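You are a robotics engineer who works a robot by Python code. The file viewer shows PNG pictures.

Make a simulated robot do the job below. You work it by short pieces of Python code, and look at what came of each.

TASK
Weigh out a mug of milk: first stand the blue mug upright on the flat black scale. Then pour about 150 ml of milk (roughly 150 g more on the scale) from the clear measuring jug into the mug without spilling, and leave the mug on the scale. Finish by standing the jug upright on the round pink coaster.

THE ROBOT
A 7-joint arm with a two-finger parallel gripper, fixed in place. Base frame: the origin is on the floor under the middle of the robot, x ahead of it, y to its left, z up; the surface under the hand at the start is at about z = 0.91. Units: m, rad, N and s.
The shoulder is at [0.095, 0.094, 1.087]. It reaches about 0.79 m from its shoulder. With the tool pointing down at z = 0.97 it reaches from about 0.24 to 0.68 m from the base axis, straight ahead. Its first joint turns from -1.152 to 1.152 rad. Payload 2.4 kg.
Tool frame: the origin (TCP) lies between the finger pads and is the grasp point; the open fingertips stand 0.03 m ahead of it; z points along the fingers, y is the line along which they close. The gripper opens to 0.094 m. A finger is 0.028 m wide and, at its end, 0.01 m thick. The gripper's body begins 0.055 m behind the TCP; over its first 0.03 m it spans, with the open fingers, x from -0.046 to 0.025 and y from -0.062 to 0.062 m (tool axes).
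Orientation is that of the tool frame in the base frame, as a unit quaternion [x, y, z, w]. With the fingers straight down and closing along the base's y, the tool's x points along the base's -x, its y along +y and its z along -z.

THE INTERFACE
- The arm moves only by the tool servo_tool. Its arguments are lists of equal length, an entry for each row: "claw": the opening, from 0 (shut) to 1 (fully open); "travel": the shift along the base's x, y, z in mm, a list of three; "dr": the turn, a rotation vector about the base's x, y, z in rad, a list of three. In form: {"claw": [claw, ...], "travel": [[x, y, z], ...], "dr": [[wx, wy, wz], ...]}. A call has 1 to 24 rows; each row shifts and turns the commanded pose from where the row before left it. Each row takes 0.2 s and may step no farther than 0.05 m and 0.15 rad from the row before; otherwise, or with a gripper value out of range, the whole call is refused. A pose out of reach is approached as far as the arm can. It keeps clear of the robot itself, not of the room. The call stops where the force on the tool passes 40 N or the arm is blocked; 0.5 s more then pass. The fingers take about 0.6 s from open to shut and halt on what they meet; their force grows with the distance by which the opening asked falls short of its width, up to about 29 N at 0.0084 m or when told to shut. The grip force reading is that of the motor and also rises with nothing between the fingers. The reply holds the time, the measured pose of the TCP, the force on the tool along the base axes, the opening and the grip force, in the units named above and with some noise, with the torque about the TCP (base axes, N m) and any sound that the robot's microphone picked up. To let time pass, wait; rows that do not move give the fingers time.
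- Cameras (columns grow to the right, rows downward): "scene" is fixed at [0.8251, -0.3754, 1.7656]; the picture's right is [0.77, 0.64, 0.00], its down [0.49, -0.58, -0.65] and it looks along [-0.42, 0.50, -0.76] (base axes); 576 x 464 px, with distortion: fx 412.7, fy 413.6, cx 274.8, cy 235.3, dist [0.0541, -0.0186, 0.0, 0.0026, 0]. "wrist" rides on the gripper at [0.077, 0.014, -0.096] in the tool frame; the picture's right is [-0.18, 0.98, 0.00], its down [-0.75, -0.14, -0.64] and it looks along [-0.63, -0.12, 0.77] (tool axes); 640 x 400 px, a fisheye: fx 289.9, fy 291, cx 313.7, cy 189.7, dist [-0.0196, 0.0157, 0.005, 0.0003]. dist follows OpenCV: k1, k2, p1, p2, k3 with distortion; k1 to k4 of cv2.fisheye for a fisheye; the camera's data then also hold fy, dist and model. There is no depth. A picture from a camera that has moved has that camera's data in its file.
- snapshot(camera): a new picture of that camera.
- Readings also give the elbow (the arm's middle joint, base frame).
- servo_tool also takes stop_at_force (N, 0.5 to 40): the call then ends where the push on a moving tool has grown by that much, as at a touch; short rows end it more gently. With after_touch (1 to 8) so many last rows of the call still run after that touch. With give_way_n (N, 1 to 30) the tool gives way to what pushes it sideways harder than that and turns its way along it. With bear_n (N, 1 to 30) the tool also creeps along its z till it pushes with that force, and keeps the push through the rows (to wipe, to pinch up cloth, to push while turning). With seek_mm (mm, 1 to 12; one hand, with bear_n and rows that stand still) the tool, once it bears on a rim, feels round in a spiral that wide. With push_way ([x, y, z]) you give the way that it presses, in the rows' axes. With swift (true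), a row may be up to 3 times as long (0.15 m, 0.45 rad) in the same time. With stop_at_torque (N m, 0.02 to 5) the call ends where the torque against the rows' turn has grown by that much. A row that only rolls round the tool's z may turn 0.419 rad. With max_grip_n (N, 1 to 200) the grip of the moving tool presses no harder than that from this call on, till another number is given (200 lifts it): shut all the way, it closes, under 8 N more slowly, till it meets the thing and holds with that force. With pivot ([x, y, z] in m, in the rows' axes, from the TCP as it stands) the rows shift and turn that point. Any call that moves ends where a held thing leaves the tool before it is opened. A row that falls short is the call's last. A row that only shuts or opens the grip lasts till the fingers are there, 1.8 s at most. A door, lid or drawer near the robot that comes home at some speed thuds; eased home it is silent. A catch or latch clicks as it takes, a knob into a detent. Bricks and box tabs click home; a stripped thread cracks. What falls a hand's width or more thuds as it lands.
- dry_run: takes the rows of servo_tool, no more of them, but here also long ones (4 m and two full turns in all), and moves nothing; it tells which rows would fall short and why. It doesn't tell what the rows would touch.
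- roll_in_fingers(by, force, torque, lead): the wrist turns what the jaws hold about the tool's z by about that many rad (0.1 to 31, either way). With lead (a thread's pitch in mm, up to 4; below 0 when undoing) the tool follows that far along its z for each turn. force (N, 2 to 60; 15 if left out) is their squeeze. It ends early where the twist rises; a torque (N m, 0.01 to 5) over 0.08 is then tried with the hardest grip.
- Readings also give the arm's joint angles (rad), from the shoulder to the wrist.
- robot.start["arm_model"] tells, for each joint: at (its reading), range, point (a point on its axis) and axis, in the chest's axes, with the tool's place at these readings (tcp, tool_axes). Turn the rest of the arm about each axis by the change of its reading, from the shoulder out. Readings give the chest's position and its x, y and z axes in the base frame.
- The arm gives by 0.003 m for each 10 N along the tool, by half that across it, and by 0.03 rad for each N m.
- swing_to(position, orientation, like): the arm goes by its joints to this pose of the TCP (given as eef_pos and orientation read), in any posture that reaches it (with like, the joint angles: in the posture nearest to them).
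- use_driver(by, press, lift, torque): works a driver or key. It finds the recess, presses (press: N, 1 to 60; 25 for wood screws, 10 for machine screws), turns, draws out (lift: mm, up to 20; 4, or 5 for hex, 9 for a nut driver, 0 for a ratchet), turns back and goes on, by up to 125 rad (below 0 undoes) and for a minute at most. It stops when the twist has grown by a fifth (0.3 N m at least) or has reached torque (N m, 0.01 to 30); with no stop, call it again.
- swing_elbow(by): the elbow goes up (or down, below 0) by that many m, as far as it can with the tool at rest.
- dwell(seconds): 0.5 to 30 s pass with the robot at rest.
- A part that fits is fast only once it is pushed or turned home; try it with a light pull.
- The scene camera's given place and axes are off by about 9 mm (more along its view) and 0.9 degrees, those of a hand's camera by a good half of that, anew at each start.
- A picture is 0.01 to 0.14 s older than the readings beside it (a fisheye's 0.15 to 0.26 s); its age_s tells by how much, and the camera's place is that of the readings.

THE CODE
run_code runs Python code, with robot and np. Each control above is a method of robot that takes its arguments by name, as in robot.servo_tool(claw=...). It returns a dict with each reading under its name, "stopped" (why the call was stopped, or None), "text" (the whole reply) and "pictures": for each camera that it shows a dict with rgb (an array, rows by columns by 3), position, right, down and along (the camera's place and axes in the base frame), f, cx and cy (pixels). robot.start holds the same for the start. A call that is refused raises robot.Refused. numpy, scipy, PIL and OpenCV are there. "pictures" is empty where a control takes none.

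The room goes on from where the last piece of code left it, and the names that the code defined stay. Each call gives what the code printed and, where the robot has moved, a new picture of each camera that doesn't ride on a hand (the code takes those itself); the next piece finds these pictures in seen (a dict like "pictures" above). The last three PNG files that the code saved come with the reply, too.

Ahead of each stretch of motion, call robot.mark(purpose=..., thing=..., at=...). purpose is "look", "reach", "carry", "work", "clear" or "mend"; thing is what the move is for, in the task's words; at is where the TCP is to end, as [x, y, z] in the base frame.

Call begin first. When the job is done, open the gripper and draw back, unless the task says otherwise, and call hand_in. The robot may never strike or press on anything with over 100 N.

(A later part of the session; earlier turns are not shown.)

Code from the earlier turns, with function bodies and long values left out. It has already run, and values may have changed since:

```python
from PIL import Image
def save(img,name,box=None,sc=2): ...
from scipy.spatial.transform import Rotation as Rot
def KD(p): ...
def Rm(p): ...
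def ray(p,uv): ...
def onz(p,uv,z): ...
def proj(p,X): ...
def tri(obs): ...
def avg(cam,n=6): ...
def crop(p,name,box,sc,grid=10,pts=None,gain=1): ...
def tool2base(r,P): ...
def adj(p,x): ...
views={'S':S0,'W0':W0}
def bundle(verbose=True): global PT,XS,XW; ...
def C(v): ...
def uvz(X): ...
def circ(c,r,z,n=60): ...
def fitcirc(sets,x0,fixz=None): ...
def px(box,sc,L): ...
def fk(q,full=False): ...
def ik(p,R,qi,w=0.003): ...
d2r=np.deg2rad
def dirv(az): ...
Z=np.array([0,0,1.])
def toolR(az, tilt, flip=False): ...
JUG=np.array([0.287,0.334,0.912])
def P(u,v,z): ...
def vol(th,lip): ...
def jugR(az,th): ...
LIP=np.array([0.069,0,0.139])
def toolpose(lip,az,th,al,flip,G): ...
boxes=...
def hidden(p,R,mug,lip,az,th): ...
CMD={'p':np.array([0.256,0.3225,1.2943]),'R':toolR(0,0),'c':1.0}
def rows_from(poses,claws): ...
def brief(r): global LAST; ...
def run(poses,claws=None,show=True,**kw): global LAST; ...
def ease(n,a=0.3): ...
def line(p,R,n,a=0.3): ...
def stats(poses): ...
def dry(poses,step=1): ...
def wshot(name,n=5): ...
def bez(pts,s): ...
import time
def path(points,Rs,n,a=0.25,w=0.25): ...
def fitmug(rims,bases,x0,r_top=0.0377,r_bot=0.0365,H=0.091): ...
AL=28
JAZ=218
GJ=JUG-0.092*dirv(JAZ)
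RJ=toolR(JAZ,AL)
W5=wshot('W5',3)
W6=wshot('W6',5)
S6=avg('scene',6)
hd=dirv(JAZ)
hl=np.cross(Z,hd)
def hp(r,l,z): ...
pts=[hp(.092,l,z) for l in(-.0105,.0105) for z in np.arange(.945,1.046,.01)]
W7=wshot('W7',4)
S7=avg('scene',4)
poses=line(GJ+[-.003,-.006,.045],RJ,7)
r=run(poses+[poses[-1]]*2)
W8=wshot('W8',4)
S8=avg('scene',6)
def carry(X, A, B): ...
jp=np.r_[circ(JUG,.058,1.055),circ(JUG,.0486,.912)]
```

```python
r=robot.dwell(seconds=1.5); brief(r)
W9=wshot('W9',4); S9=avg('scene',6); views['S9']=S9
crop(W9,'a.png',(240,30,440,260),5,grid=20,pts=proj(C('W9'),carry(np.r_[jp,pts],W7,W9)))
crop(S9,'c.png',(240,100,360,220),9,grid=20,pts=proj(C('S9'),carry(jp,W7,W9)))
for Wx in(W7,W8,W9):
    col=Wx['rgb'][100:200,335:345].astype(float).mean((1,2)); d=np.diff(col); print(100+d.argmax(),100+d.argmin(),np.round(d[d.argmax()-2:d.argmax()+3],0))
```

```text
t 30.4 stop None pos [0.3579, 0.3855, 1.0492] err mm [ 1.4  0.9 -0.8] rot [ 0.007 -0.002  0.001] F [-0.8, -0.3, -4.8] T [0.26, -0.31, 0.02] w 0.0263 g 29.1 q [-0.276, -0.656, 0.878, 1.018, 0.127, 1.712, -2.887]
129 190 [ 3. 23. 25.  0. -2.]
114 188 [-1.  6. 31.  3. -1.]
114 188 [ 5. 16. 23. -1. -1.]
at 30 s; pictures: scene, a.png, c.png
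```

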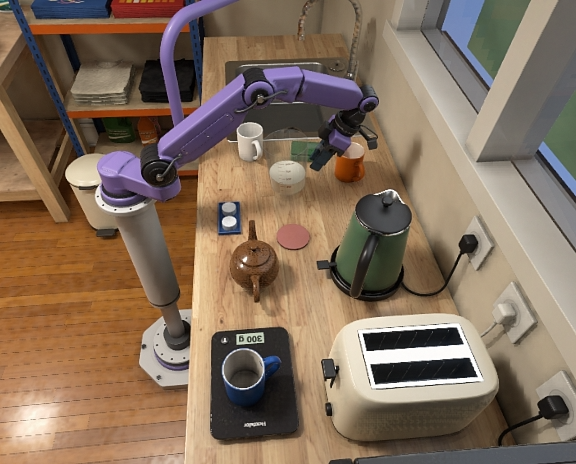

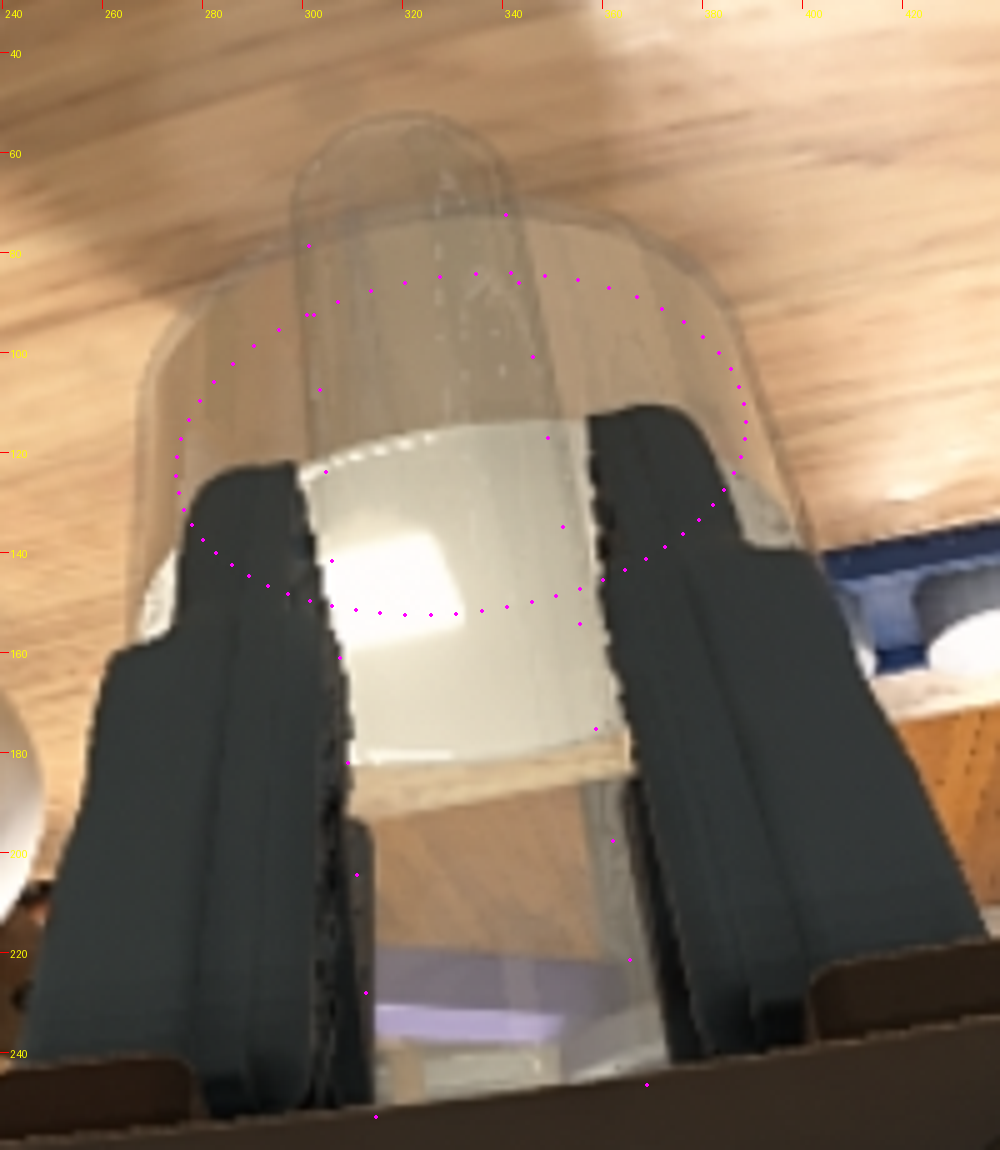

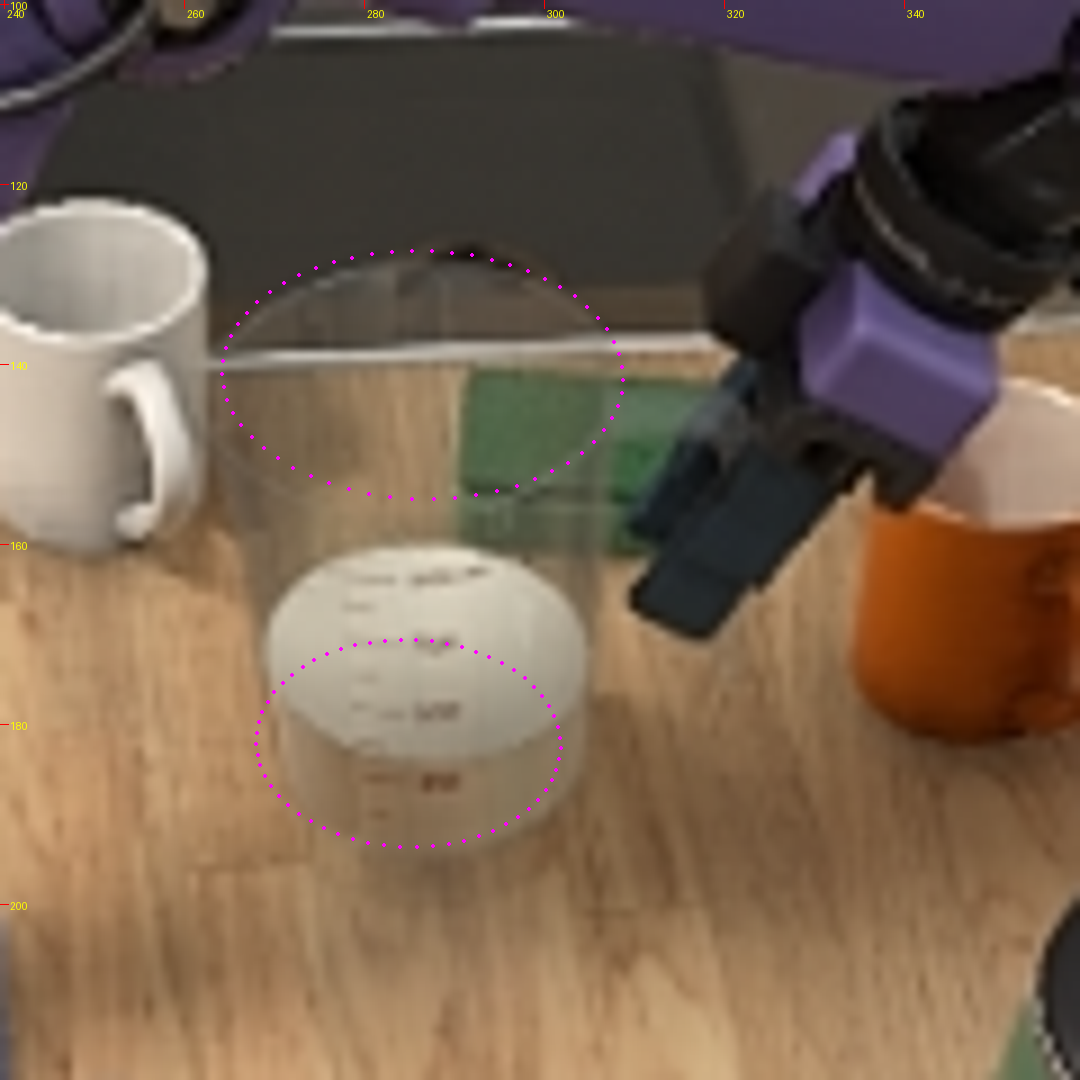

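```python
S=C('S6')
rs=px((200,315),8,[(183,430),(215,330),(275,285),(350,270),(430,290),(490,345),(512,430),(490,515),(420,575),(340,593),(260,572),(200,505)])
rw=px((0,0),2,[(232,55),(245,100),(290,128),(340,127),(378,90),(385,45),(372,10),(245,12)])
print('scene',*fitcirc([(S,rs)],[.58,-.17,.037,1.025],fixz=1.0245))
print('both',*fitcirc([(S,rs),(C('W5'),rw)],[.58,-.17,.037,1.025]))
print('wrist',*fitcirc([(C('W5'),rw)],[.58,-.17,.037,1.025],fixz=1.0245))
print('white mug',onz(S,[(249,129)],1.005))
DEL=4.5
G=np.array([-.092,0,.093]); PIV=np.array([-.092,0,.113])
def tool_of(lip,az,th,dl=None):
    dl=DEL if dl is None else dl
    Rj=jugR(az,th); Rd=Rot.from_rotvec([0,-d2r(dl),0]).as_matrix()
    return lip+Rj@(PIV+Rd@(G-PIV)-LIP),Rj@Rd@toolR(0,AL)
def jug_of(p,R,dl=None):
    dl=DEL if dl is None else dl
    Rd=Rot.from_rotvec([0,-d2r(dl),0]).as_matrix(); Rj=R@(Rd@toolR(0,AL)).T
    return p-Rj@(PIV+Rd@(G-PIV)),Rj   # base centre, axes
ang=np.linspace(0,2*np.pi,48,endpoint=False)
def jugpts(zs=np.linspace(0,.143,15),n=ang):
    o=[]
    for z in zs:
        a=(n+np.pi)%(2*np.pi)-np.pi; sp_=np.clip(1-np.abs(a)/.6,0,1)**1.5*np.clip((z-.105)/.038,0,1)
        rr=.049+.0095*z/.143+.011*sp_; o.append(np.c_[rr*np.cos(n),rr*np.sin(n),z-.004*sp_])
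    return np.concatenate(o)
JP=jugpts(); JOUT=jugpts([0,.143])
def cyl_d(X,c,r,z1):
    dr=np.hypot(X[:,0]-c[0],X[:,1]-c[1])-r; dz=X[:,2]-z1
    return np.where((dr>0)&(dz>0),np.hypot(dr,dz),np.maximum(dr,dz)).min()
HP=np.array([[x,y,z] for a,b in boxes for x in(a[0],b[0]) for y in(a[1],b[1]) for z in(a[2],b[2])])
def clear(p,R):
    o,Rj=jug_of(p,R); X=np.r_[o+JP@Rj.T,p+HP@R.T]
    return dict(mug=cyl_d(X,MC,.0395,1.0255),teapot=min(cyl_d(X,(.405,.058),.065,1.04),cyl_d(X,(.348,.117),.015,1.015)),kettle=min(cyl_d(X,(.6175,.2386),.08,1.13),cyl_d(X,(.6175,.2386),.02,1.17)),white=cyl_d(X,(.14,.36),.06,1.01),floor=X[:,2].min()-.932)
MC=np.array([.5885,-.172,1.0245])
PAZ=55; pd=dirv(PAZ)
def lip_at(th):
    back=np.interp(th,[20,35,45,55,65,80],[.065,.04,.024,.014,.012,.012]); up=np.interp(th,[20,35,45,55,65,80],[.10,.055,.036,.025,.021,.02])
    return MC-back*pd+up*Z
for th in(20,35,45,50,55,60,65,70,75):
    p,R=tool_of(lip_at(th),PAZ,th); q,e=ik(p,R,np.array([.25,0,.8,.6,-.7,1.5,-1.]))
    print(th,p,np.round(q,2),round(e,4),{k:round(v,3) for k,v in clear(p,R).items()},np.round(hidden(p,R,MC,lip_at(th),PAZ,th),2))
def from_center(c,az,th): return tool_of(np.array(c)+jugR(az,th)@LIP,az,th)
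o,Rj=jug_of(CMD['p'],CMD['R']); print(o)
way=[(CMD['p'],CMD['R']),from_center((.283,.285,1.02),200,5),from_center((.305,.19,1.07),165,5),from_center((.37,.02,1.085),122,5),from_center((.44,-.16,1.07),82,8),tool_of(lip_at(25),PAZ,25)]
segc=path([a for a,b in way],[b for a,b in way],24,a=0.13,w=0.6); stats(segc)
q=np.array(LAST['joint angles'])
for p,R in segc:
    q,e=ik(p,R,q); print(np.round(p,3),np.round(q,2),round(e,4),{k:round(float(v),3) for k,v in clear(p,R).items()})
dry(segc[1::2]+[tool_of(lip_at(th),PAZ,th) for th in(35,45,55,60,65,70,75)])
```

```text
scene [ 0.5871 -0.1723  0.038   1.025 ] [-0.4  1.3  0.7 -0.4 -0.8 -0.4 -0.2  1.   0.3 -0.1 -0.3 -0.8]
both [ 0.587  -0.1722  0.0384  1.0244] [-0.8  0.9  0.2 -0.8 -1.2 -0.7 -0.5  0.7  0.1 -0.4 -0.6 -1.2 -0.3  2.3  0.6 -0.1 -1.2  0.7  2.9 -0.6]
wrist [ 0.5866 -0.1723  0.039   1.025 ] [-0.9  1.9  0.3 -0.4 -1.7  0.   2.1 -1.4]
white mug [[0.0854 0.3988 1.005 ]]
20 [ 0.4563 -0.3608  1.1359] [ 0.58  0.21  0.59  1.14  0.22  1.45 -1.78] 0.0001 {'mug': np.float64(0.074), 'teapot': np.float64(0.249), 'kettle': np.float64(0.387), 'white': np.float64(0.636), 'floor': np.float64(0.069)} [0. 0. 0. 0.]
35 [ 0.4755 -0.3333  1.1333] [ 0.5   0.13  0.56  1.18 -0.04  1.4  -1.58] 0.0001 {'mug': np.float64(0.045), 'teapot': np.float64(0.222), 'kettle': np.float64(0.364), 'white': np.float64(0.617), 'floor': np.float64(0.045)} [0. 0. 0. 0.]
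45 [ 0.4914 -0.3106  1.1408] [ 0.43  0.08  0.58  1.15 -0.22  1.44 -1.44] 0.0001 {'mug': np.float64(0.026), 'teapot': np.float64(0.208), 'kettle': np.float64(0.348), 'white': np.float64(0.607), 'floor': np.float64(0.044)} [0. 0. 0. 0.]
50 [ 0.4986 -0.3003  1.1476] [ 0.39  0.06  0.6   1.11 -0.3   1.49 -1.38] 0.0001 {'mug': np.float64(0.021), 'teapot': np.float64(0.204), 'kettle': np.float64(0.342), 'white': np.float64(0.604), 'floor': np.float64(0.049)} [0. 0. 0. 0.]
55 [ 0.5064 -0.2892  1.1537] [ 0.36  0.04  0.62  1.07 -0.38  1.54 -1.33] 0.0001 {'mug': np.float64(0.017), 'teapot': np.float64(0.199), 'kettle': np.float64(0.336), 'white': np.float64(0.6), 'floor': np.float64(0.054)} [0. 0. 0. 0.]
60 [ 0.5125 -0.2805  1.1626] [ 0.33  0.03  0.65  1.01 -0.46  1.61 -1.3 ] 0.0 {'mug': np.float64(0.017), 'teapot': np.float64(0.197), 'kettle': np.float64(0.333), 'white': np.float64(0.599), 'floor': np.float64(0.063)} [0. 0. 0. 0.]
65 [ 0.5191 -0.2711  1.1706] [ 0.3   0.01  0.68  0.95 -0.54  1.67 -1.28] 0.0 {'mug': np.float64(0.018), 'teapot': np.float64(0.195), 'kettle': np.float64(0.33), 'white': np.float64(0.597), 'floor': np.float64(0.073)} [0. 0. 0. 0.]
70 [ 0.5256 -0.2619  1.1793] [ 0.27 -0.    0.73  0.88 -0.62  1.75 -1.27] 0.0 {'mug': np.float64(0.019), 'teapot': np.float64(0.194), 'kettle': np.float64(0.328), 'white': np.float64(0.596), 'floor': np.float64(0.084)} [0. 0. 0. 0.]
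75 [ 0.5325 -0.252   1.1869] [ 0.24 -0.01  0.77  0.81 -0.7   1.82 -1.27] 0.0 {'mug': np.float64(0.019), 'teapot': np.float64(0.192), 'kettle': np.float64(0.31), 'white': np.float64(0.594), 'floor': np.float64(0.096)} [0.1 0.  0.  0. ]
[0.2912 0.3336 0.9501]
24 rows; max step 42.0 max turn 0.146
[0.357 0.382 1.053] [-0.27 -0.66  0.87  1.02  0.13  1.72 -2.88] 0.0 {'mug': 0.49, 'teapot': 0.152, 'kettle': 0.147, 'white': 0.037, 'floor': 0.017}
[0.357 0.368 1.07 ] [-0.24 -0.67  0.8   1.08  0.15  1.72 -2.84] 0.0 {'mug': 0.485, 'teapot': 0.145, 'kettle': 0.133, 'white': 0.039, 'floor': 0.034}
[0.358 0.34  1.1  ] [-0.18 -0.67  0.7   1.17  0.18  1.73 -2.76] 0.0 {'mug': 0.473, 'teapot': 0.131, 'kettle': 0.098, 'white': 0.045, 'floor': 0.063}
[0.36  0.309 1.123] [-0.12 -0.68  0.59  1.26  0.21  1.72 -2.69] 0.0 {'mug': 0.458, 'teapot': 0.114, 'kettle': 0.067, 'white': 0.055, 'floor': 0.086}
[0.364 0.277 1.139] [-0.06 -0.67  0.5   1.35  0.24  1.71 -2.62] 0.0 {'mug': 0.427, 'teapot': 0.097, 'kettle': 0.056, 'white': 0.07, 'floor': 0.102}
[0.37  0.244 1.152] [-0.   -0.65  0.43  1.42  0.27  1.7  -2.56] 0.0 {'mug': 0.384, 'teapot': 0.082, 'kettle': 0.064, 'white': 0.091, 'floor': 0.115}
[0.377 0.21  1.163] [ 0.06 -0.62  0.36  1.47  0.29  1.69 -2.51] 0.0 {'mug': 0.344, 'teapot': 0.07, 'kettle': 0.069, 'white': 0.113, 'floor': 0.126}
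[0.383 0.175 1.17 ] [ 0.12 -0.58  0.3   1.53  0.3   1.68 -2.46] 0.0 {'mug': 0.305, 'teapot': 0.062, 'kettle': 0.086, 'white': 0.136, 'floor': 0.133}
[0.389 0.138 1.174] [ 0.19 -0.55  0.26  1.58  0.32  1.67 -2.43] 0.0 {'mug': 0.27, 'teapot': 0.048, 'kettle': 0.116, 'white': 0.161, 'floor': 0.137}
[0.395 0.098 1.178] [ 0.25 -0.5   0.22  1.62  0.32  1.66 -2.41] 0.0 {'mug': 0.241, 'teapot': 0.042, 'kettle': 0.143, 'white': 0.19, 'floor': 0.141}
[0.4   0.056 1.182] [ 0.32 -0.45  0.2   1.63  0.33  1.66 -2.39] 0.0 {'mug': 0.22, 'teapot': 0.043, 'kettle': 0.17, 'white': 0.222, 'floor': 0.144}
[0.406 0.015 1.184] [ 0.39 -0.4   0.19  1.64  0.33  1.66 -2.37] 0.0 {'mug': 0.208, 'teapot': 0.042, 'kettle': 0.185, 'white': 0.256, 'floor': 0.147}
[ 0.411 -0.026  1.185] [ 0.46 -0.34  0.19  1.63  0.34  1.66 -2.35] 0.0 {'mug': 0.197, 'teapot': 0.04, 'kettle': 0.192, 'white': 0.29, 'floor': 0.148}
[ 0.415 -0.065  1.185] [ 0.52 -0.29  0.2   1.61  0.36  1.66 -2.33] 0.0 {'mug': 0.195, 'teapot': 0.041, 'kettle': 0.201, 'white': 0.324, 'floor': 0.149}
[ 0.418 -0.104  1.185] [ 0.57 -0.24  0.22  1.59  0.37  1.64 -2.3 ] 0.0 {'mug': 0.17, 'teapot': 0.041, 'kettle': 0.215, 'white': 0.358, 'floor': 0.149}
[ 0.421 -0.143  1.183] [ 0.62 -0.18  0.25  1.56  0.39  1.63 -2.26] 0.0 {'mug': 0.14, 'teapot': 0.039, 'kettle': 0.232, 'white': 0.395, 'floor': 0.147}
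[ 0.423 -0.18   1.18 ] [ 0.66 -0.14  0.28  1.52  0.4   1.61 -2.21] 0.0 {'mug': 0.112, 'teapot': 0.056, 'kettle': 0.253, 'white': 0.433, 'floor': 0.143}
[ 0.427 -0.216  1.177] [ 0.69 -0.09  0.32  1.47  0.39  1.59 -2.15] 0.0 {'mug': 0.087, 'teapot': 0.088, 'kettle': 0.273, 'white': 0.472, 'floor': 0.136}
[ 0.432 -0.25   1.173] [ 0.71 -0.06  0.36  1.41  0.36  1.56 -2.06] 0.0 {'mug': 0.067, 'teapot': 0.126, 'kettle': 0.288, 'white': 0.51, 'floor': 0.126}
[ 0.439 -0.282  1.165] [ 0.71 -0.03  0.41  1.35  0.31  1.52 -1.97] 0.0 {'mug': 0.055, 'teapot': 0.163, 'kettle': 0.307, 'white': 0.546, 'floor': 0.11}
[ 0.447 -0.312  1.154] [ 0.7  -0.01  0.47  1.28  0.24  1.47 -1.86] 0.0 {'mug': 0.057, 'teapot': 0.197, 'kettle': 0.333, 'white': 0.581, 'floor': 0.09}
[ 0.456 -0.338  1.143] [ 0.69  0.01  0.53  1.22  0.17  1.43 -1.75] 0.0 {'mug': 0.062, 'teapot': 0.225, 'kettle': 0.361, 'white': 0.61, 'floor': 0.071}
[ 0.461 -0.351  1.136] [ 0.69  0.01  0.56  1.18  0.14  1.42 -1.69] 0.0 {'mug': 0.066, 'teapot': 0.239, 'kettle': 0.377, 'white': 0.627, 'floor': 0.062}
[ 0.462 -0.353  1.135] [ 0.68  0.02  0.57  1.17  0.13  1.41 -1.68] 0.0 {'mug': 0.066, 'teapot': 0.241, 'kettle': 0.38, 'white': 0.629, 'floor': 0.06}
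every row is in reach
at 30 s; pictures: scene
```

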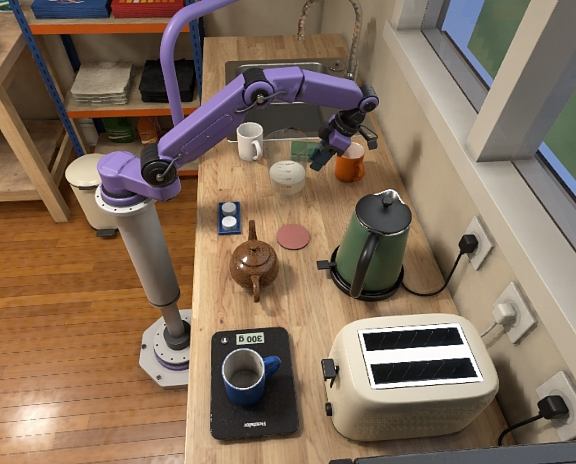

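```python
MC=np.array([.587,-.1722,1.0245])
way=[(CMD['p'],CMD['R']),from_center((.283,.285,1.03),200,7),from_center((.303,.19,1.085),166,9),from_center((.37,.02,1.10),123,10),from_center((.44,-.16,1.08),83,12),tool_of(lip_at(25),PAZ,25)]
segc=path([a for a,b in way],[b for a,b in way],24,a=0.14,w=0.6); stats(segc)
print({k:round(float(min(clear(p,R)[k] for p,R in segc)),3) for k in('mug','teapot','kettle')})
robot.mark(purpose='carry',thing='measuring jug',at=segc[-1][0].tolist())
r=run(segc)
time.sleep(0.3)
W10=wshot('W10',4); S10=avg('scene',6); views['S10']=S10
def overlay(Wx,Sx,box,sc,dl=None,n1='a.png',n2='c.png',gain=1):
    o,Rj=jug_of(Wx['tcp'],Wx['R'],dl); X=o+JOUT@Rj.T
    crop(Wx,n1,(240,30,440,260),4,grid=20,pts=proj(C(Wx),X))
    crop(Sx,n2,box,sc,grid=20,pts=proj(C(Sx),X),gain=gain)
overlay(W10,S10,(100,290,300,464),6)
```

```text
24 rows; max step 42.6 max turn 0.144
{'mug': 0.056, 'teapot': 0.048, 'kettle': 0.074}
t 35.7 stop None pos [0.4586, -0.3525, 1.1364] err mm [-1.9  0.4  1.2] rot [-0.009  0.007  0.001] F [0.1, -0.5, -4.5] T [-0.22, 0.16, 0.0] w 0.0264 g 28.8 q [0.684, 0.012, 0.559, 1.183, 0.12, 1.41, -1.679]
at 36 s; pictures: scene, a.png, c.png
```

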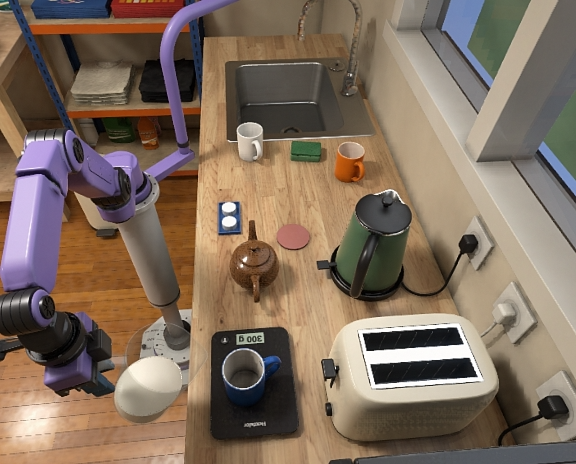

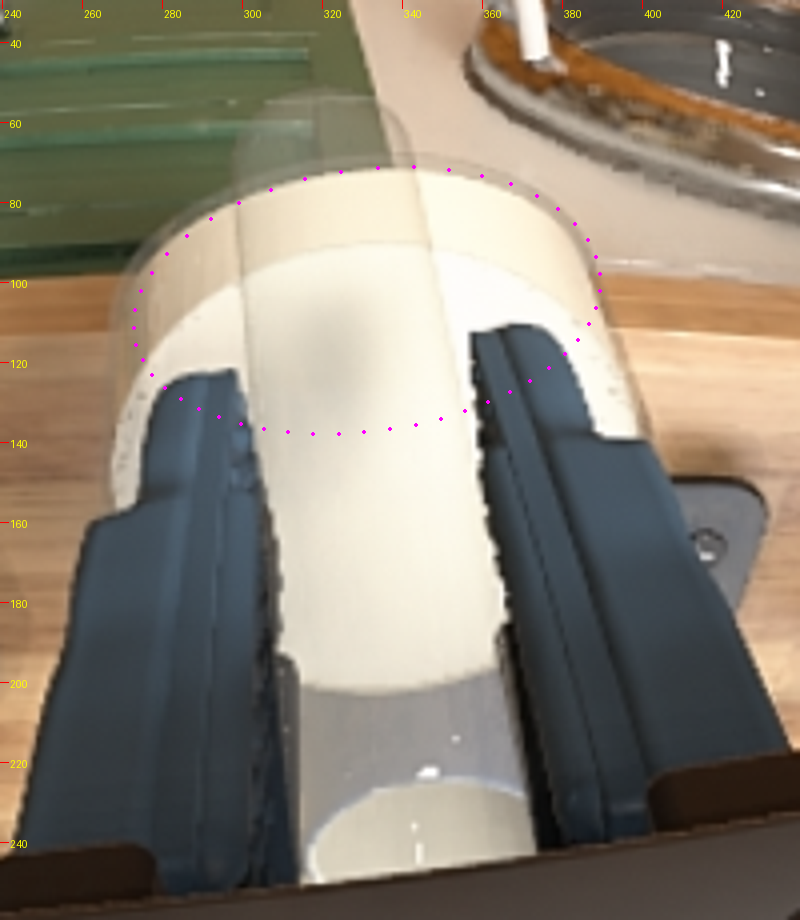

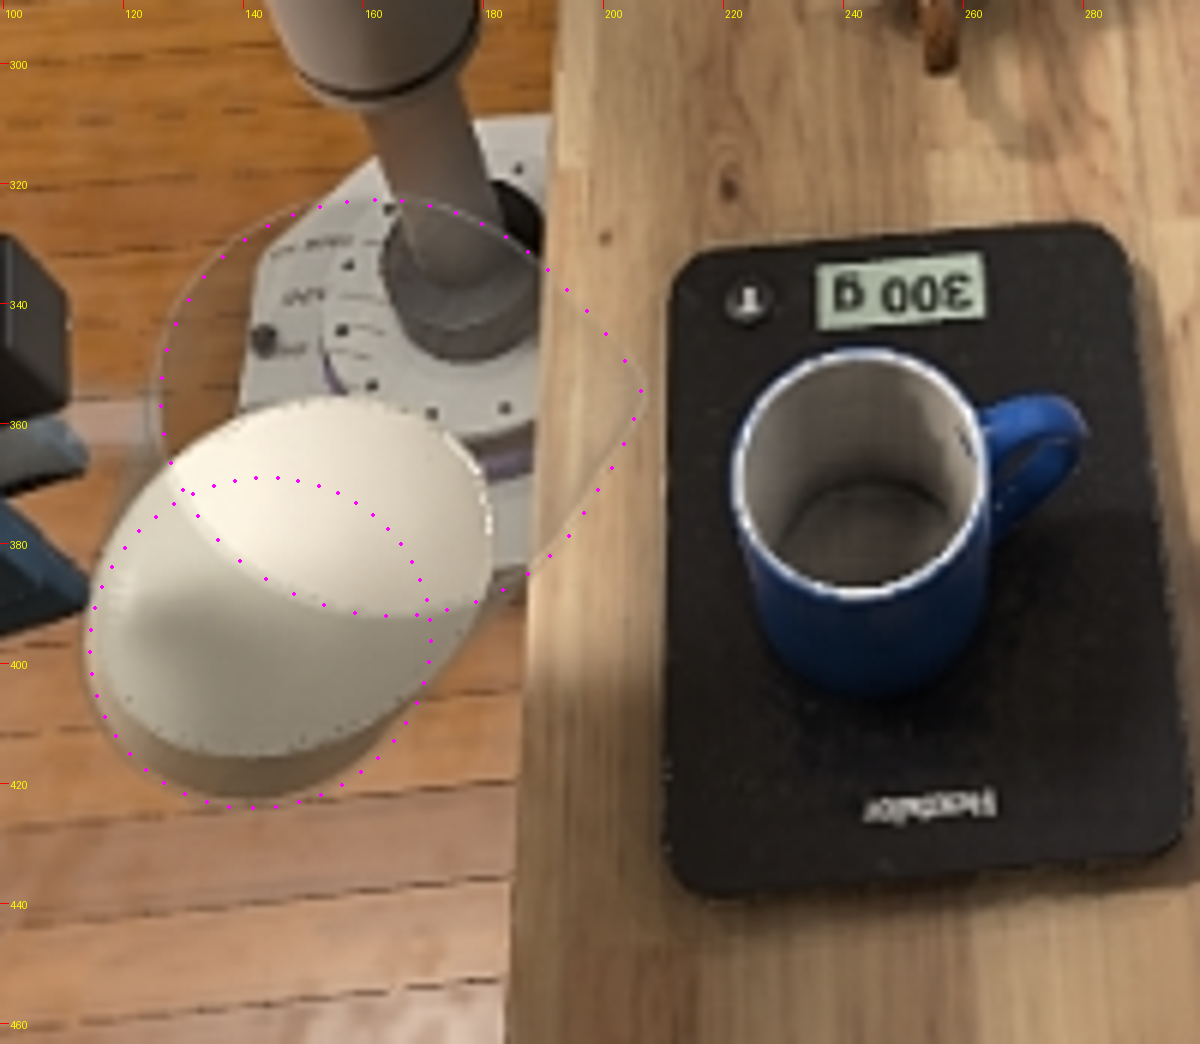

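```python
TH=25
def tilt_rows(t1,n,a=0.3):
    global TH
    ps=[tool_of(lip_at(TH+(t1-TH)*s),PAZ,TH+(t1-TH)*s) for s in ease(n,a)]; TH=t1; return ps
def dispimg(p,sc=8):
    return Image.fromarray(p['rgb']).crop((230,327,270,349)).resize((40*sc,22*sc),Image.BICUBIC).rotate(180)
poses=tilt_rows(53,14); stats(poses)
robot.mark(purpose='work',thing='pour milk from the jug into the blue mug',at=tool_of(lip_at(65),PAZ,65)[0].tolist())
r=run(poses)
W11=wshot('W11',3); S11=avg('scene',5); views['S11']=S11
overlay(W11,S11,(140,300,290,440),8)
o,Rj=jug_of(W11['tcp'],W11['R']); print('lip',o+Rj@LIP-MC,'tilt',np.rad2deg(np.arccos(Rj[2,2])))
```

```text
14 rows; max step 8.6 max turn 0.05
t 38.8 stop None pos [0.5007, -0.2939, 1.1499] err mm [-1.   0.1 -1.5] rot [-0.002 -0.003  0.004] F [0.5, 0.5, -4.9] T [-0.11, 0.07, 0.02] w 0.0264 g 29.4 q [0.464, -0.065, 0.595, 1.11, -0.351, 1.511, -1.332]
lip [-0.0104 -0.0129  0.0257] tilt 53.012579987956
at 40 s; pictures: scene, a.png, c.png
```

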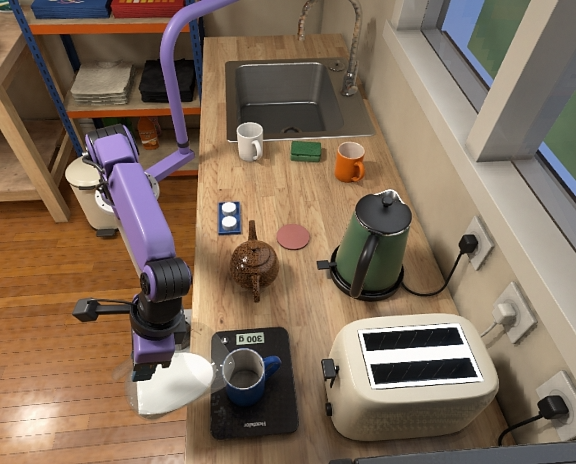

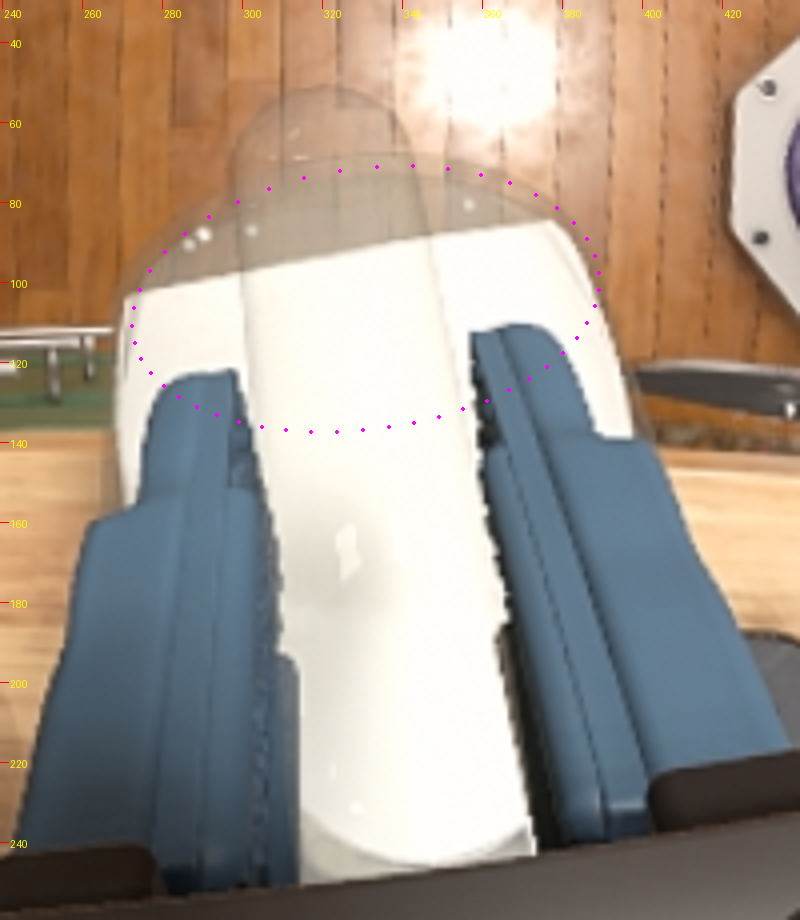

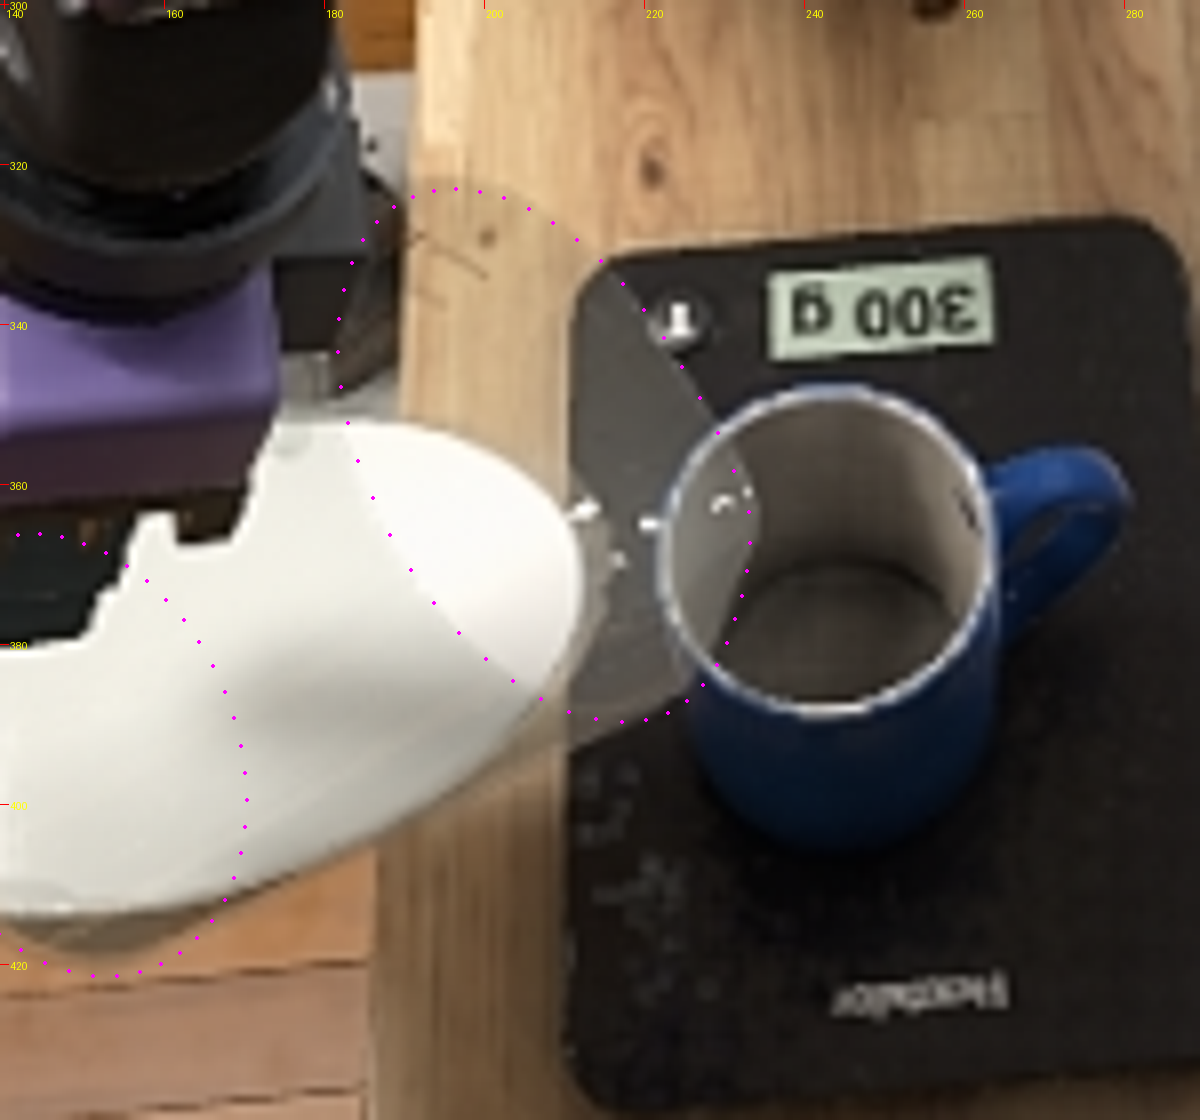

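```python
def lip_at(th):
    back=np.interp(th,[20,35,45,53,60,80],[.065,.04,.024,.016,.008,.008]); up=np.interp(th,[20,35,45,53,60,65,80],[.10,.055,.036,.0272,.0235,.0215,.02])
    return MC-back*pd+up*Z
print([round(float(clear(*tool_of(lip_at(t),PAZ,t))['mug']),4) for t in(53,56,60,65,70,75)])
def look(tag):
    Sx=robot.snapshot(camera='scene')['pictures']['scene']
    im=Image.fromarray(Sx['rgb']).crop((160,305,290,425)).resize((910,840),Image.BICUBIC); im.paste(dispimg(Sx),(590,0)); im.save(tag); return Sx
r=run(tilt_rows(61.5,10))
_=look('a.png')
```

```text
[0.0186, 0.018, 0.017, 0.0183, 0.0195, 0.019]
t 42.0 stop None pos [0.5154, -0.2728, 1.1651] err mm [-0.2  1.3 -0.5] rot [0.    0.001 0.007] F [-0.2, 0.0, -5.2] T [-0.04, 0.05, -0.02] w 0.0264 g 29.1 q [0.394, -0.086, 0.658, 0.995, -0.482, 1.642, -1.272]
at 42 s; pictures: scene, a.png
```

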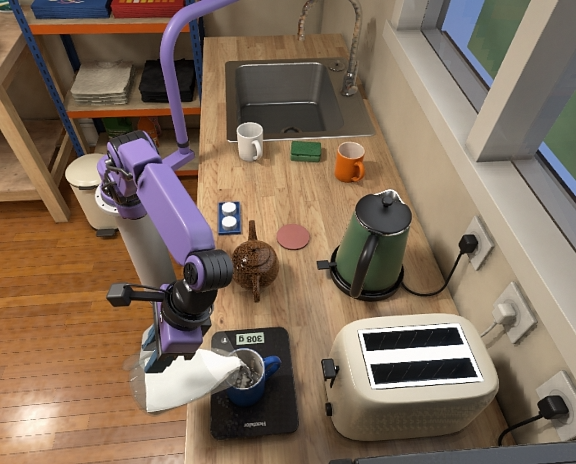

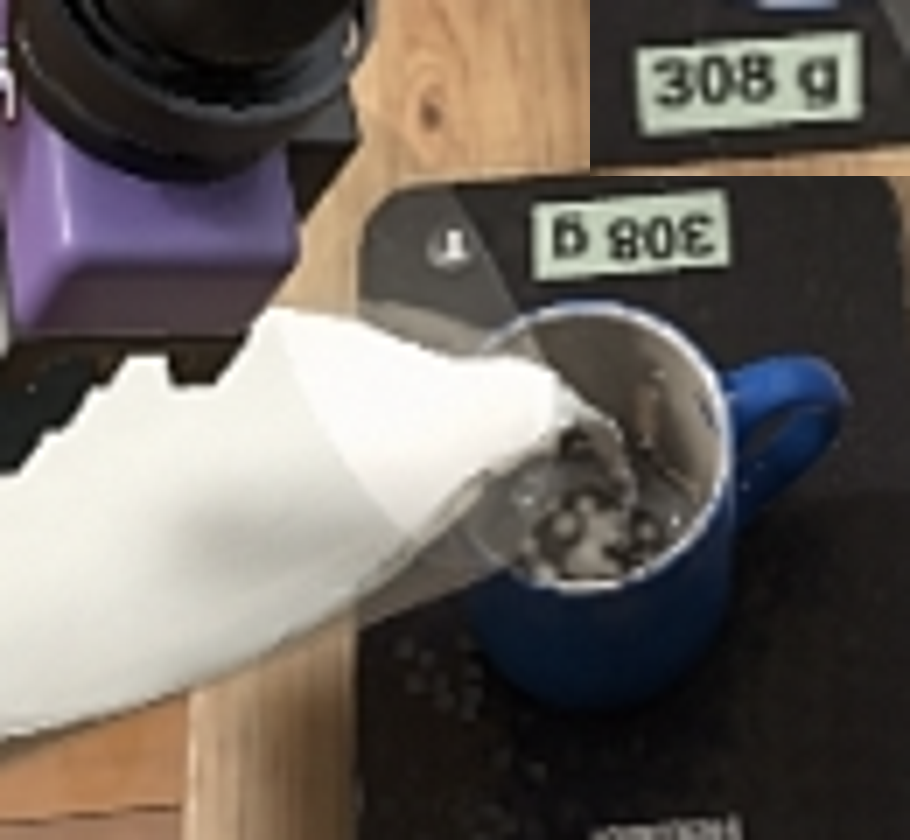

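```python
s=robot.snapshot(camera='scene'); print({k:v for k,v in s.items() if k!='pictures'})
_=look('a.png')
```

```text
{'stopped': None, 'text': 'taken', 'taken': ''}
at 46 s; pictures: a.png
```

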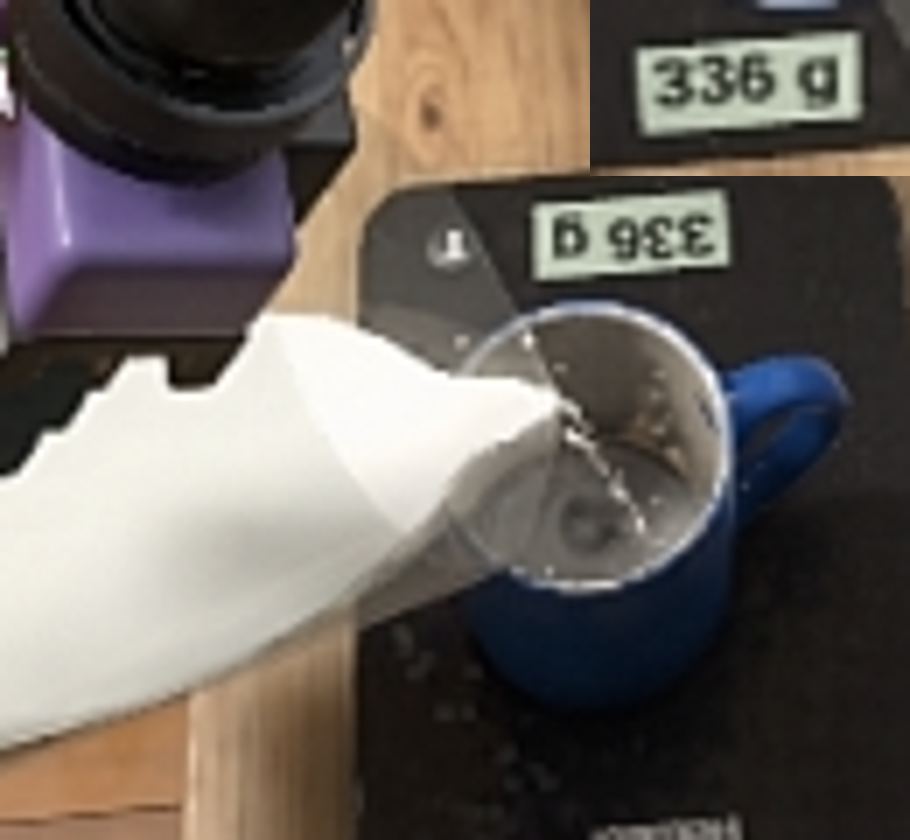

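```python
r=run(tilt_rows(66.5,10,a=0.2))
_=look('a.png')
time.sleep(1.5)
_=look('b.png')
```

```text
t 51.5 stop None pos [0.5217, -0.2636, 1.1749] err mm [-0.1  1.7  1.2] rot [-0.001 -0.     0.004] F [-0.9, -0.3, -4.3] T [-0.01, 0.02, -0.03] w 0.0263 g 29.6 q [0.361, -0.094, 0.695, 0.934, -0.562, 1.71, -1.255]
at 53 s; pictures: scene, a.png, b.png
```

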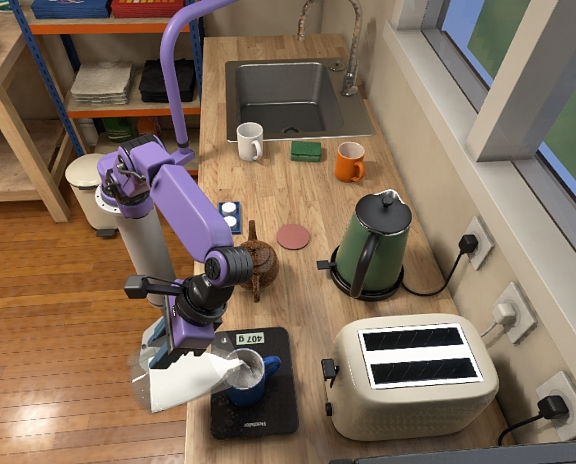

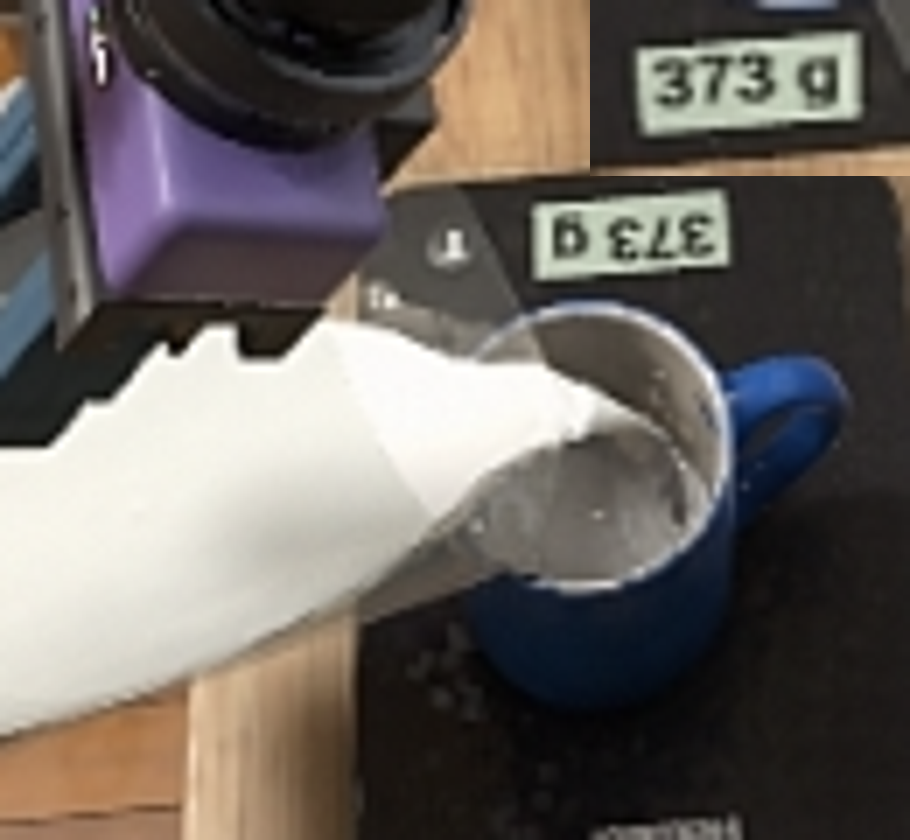

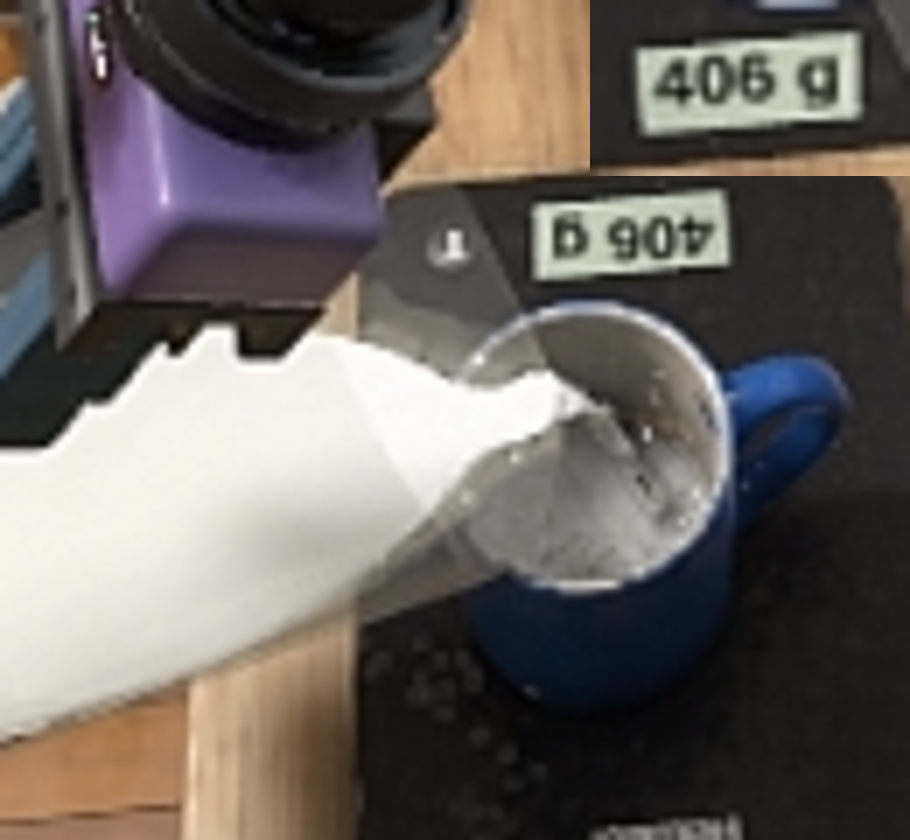

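```python
def snap(): return robot.snapshot(camera='scene')['pictures']['scene']
L=[snap()]
r=run(tilt_rows(68.5,4,a=0.2))
L.append(snap())
for i in range(3):
    time.sleep(0.9); L.append(snap())
im=Image.new('RGB',(320*len(L),176))
for i,p in enumerate(L): im.paste(dispimg(p),(320*i,0))
im.save('b.png'); _=look('a.png')
```

```text
t 58.1 stop None pos [0.524, -0.2612, 1.1767] err mm [-0.4  0.4 -0.5] rot [-0.     0.     0.002] F [-0.3, 0.5, -3.3] T [0.0, 0.02, -0.03] w 0.0263 g 29.2 q [0.347, -0.096, 0.712, 0.908, -0.592, 1.738, -1.251]
at 61 s; pictures: scene, b.png, a.png
```

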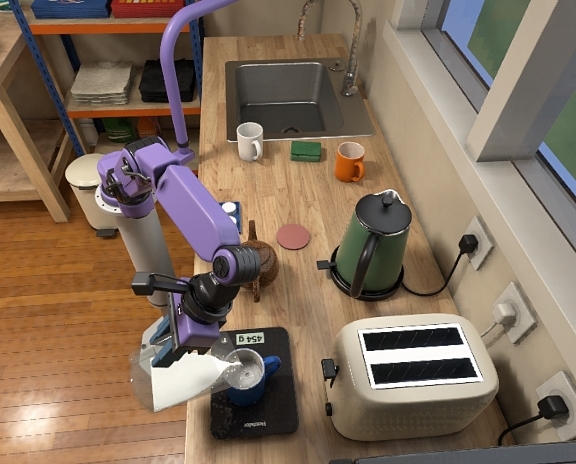

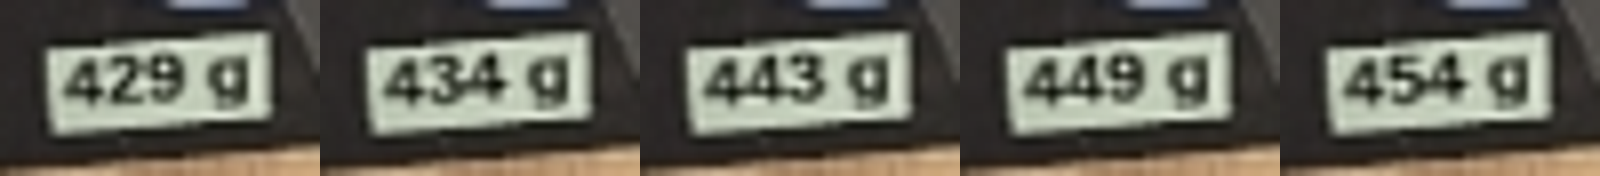

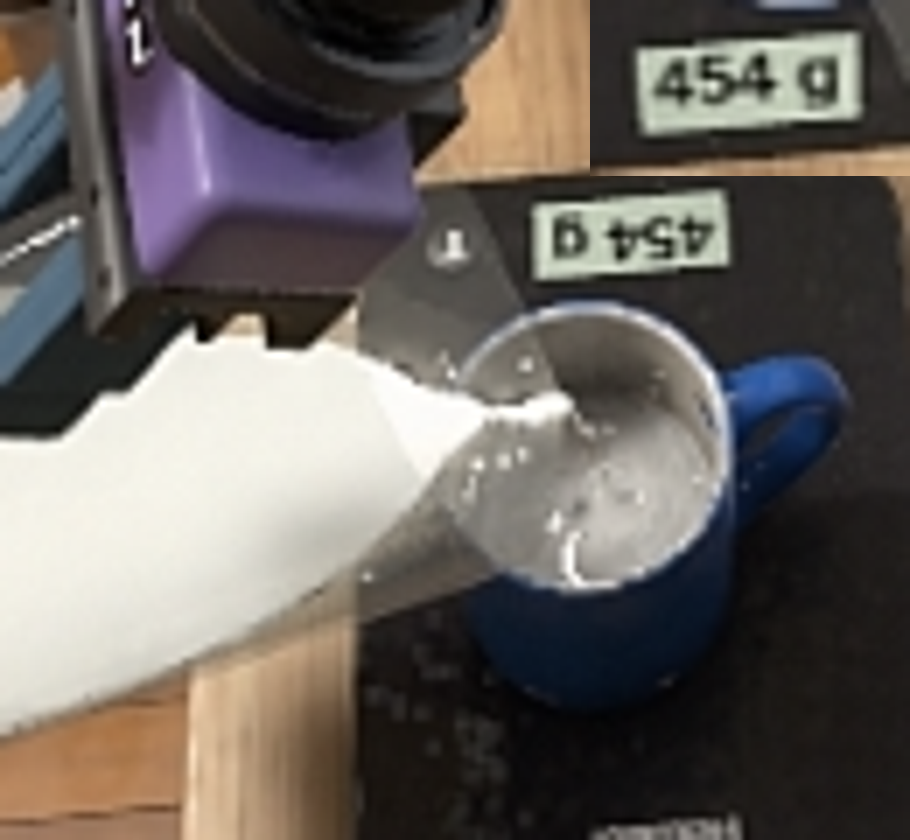

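```python
r=run(tilt_rows(25,16,a=0.22))
W12=wshot('W12',3); S12=avg('scene',5); views['S12']=S12
overlay(W12,S12,(100,290,320,464),5.5)
dispimg(S12).save('b.png')
```

```text
t 68.0 stop None pos [0.4614, -0.3524, 1.1346] err mm [ 0.9  0.5 -0.6] rot [-0.005 -0.     0.005] F [0.3, -0.3, -3.7] T [-0.15, 0.12, 0.03] w 0.0263 g 29.2 q [0.679, 0.021, 0.565, 1.178, 0.127, 1.41, -1.688]
at 68 s; pictures: scene, a.png, c.png, b.png
```

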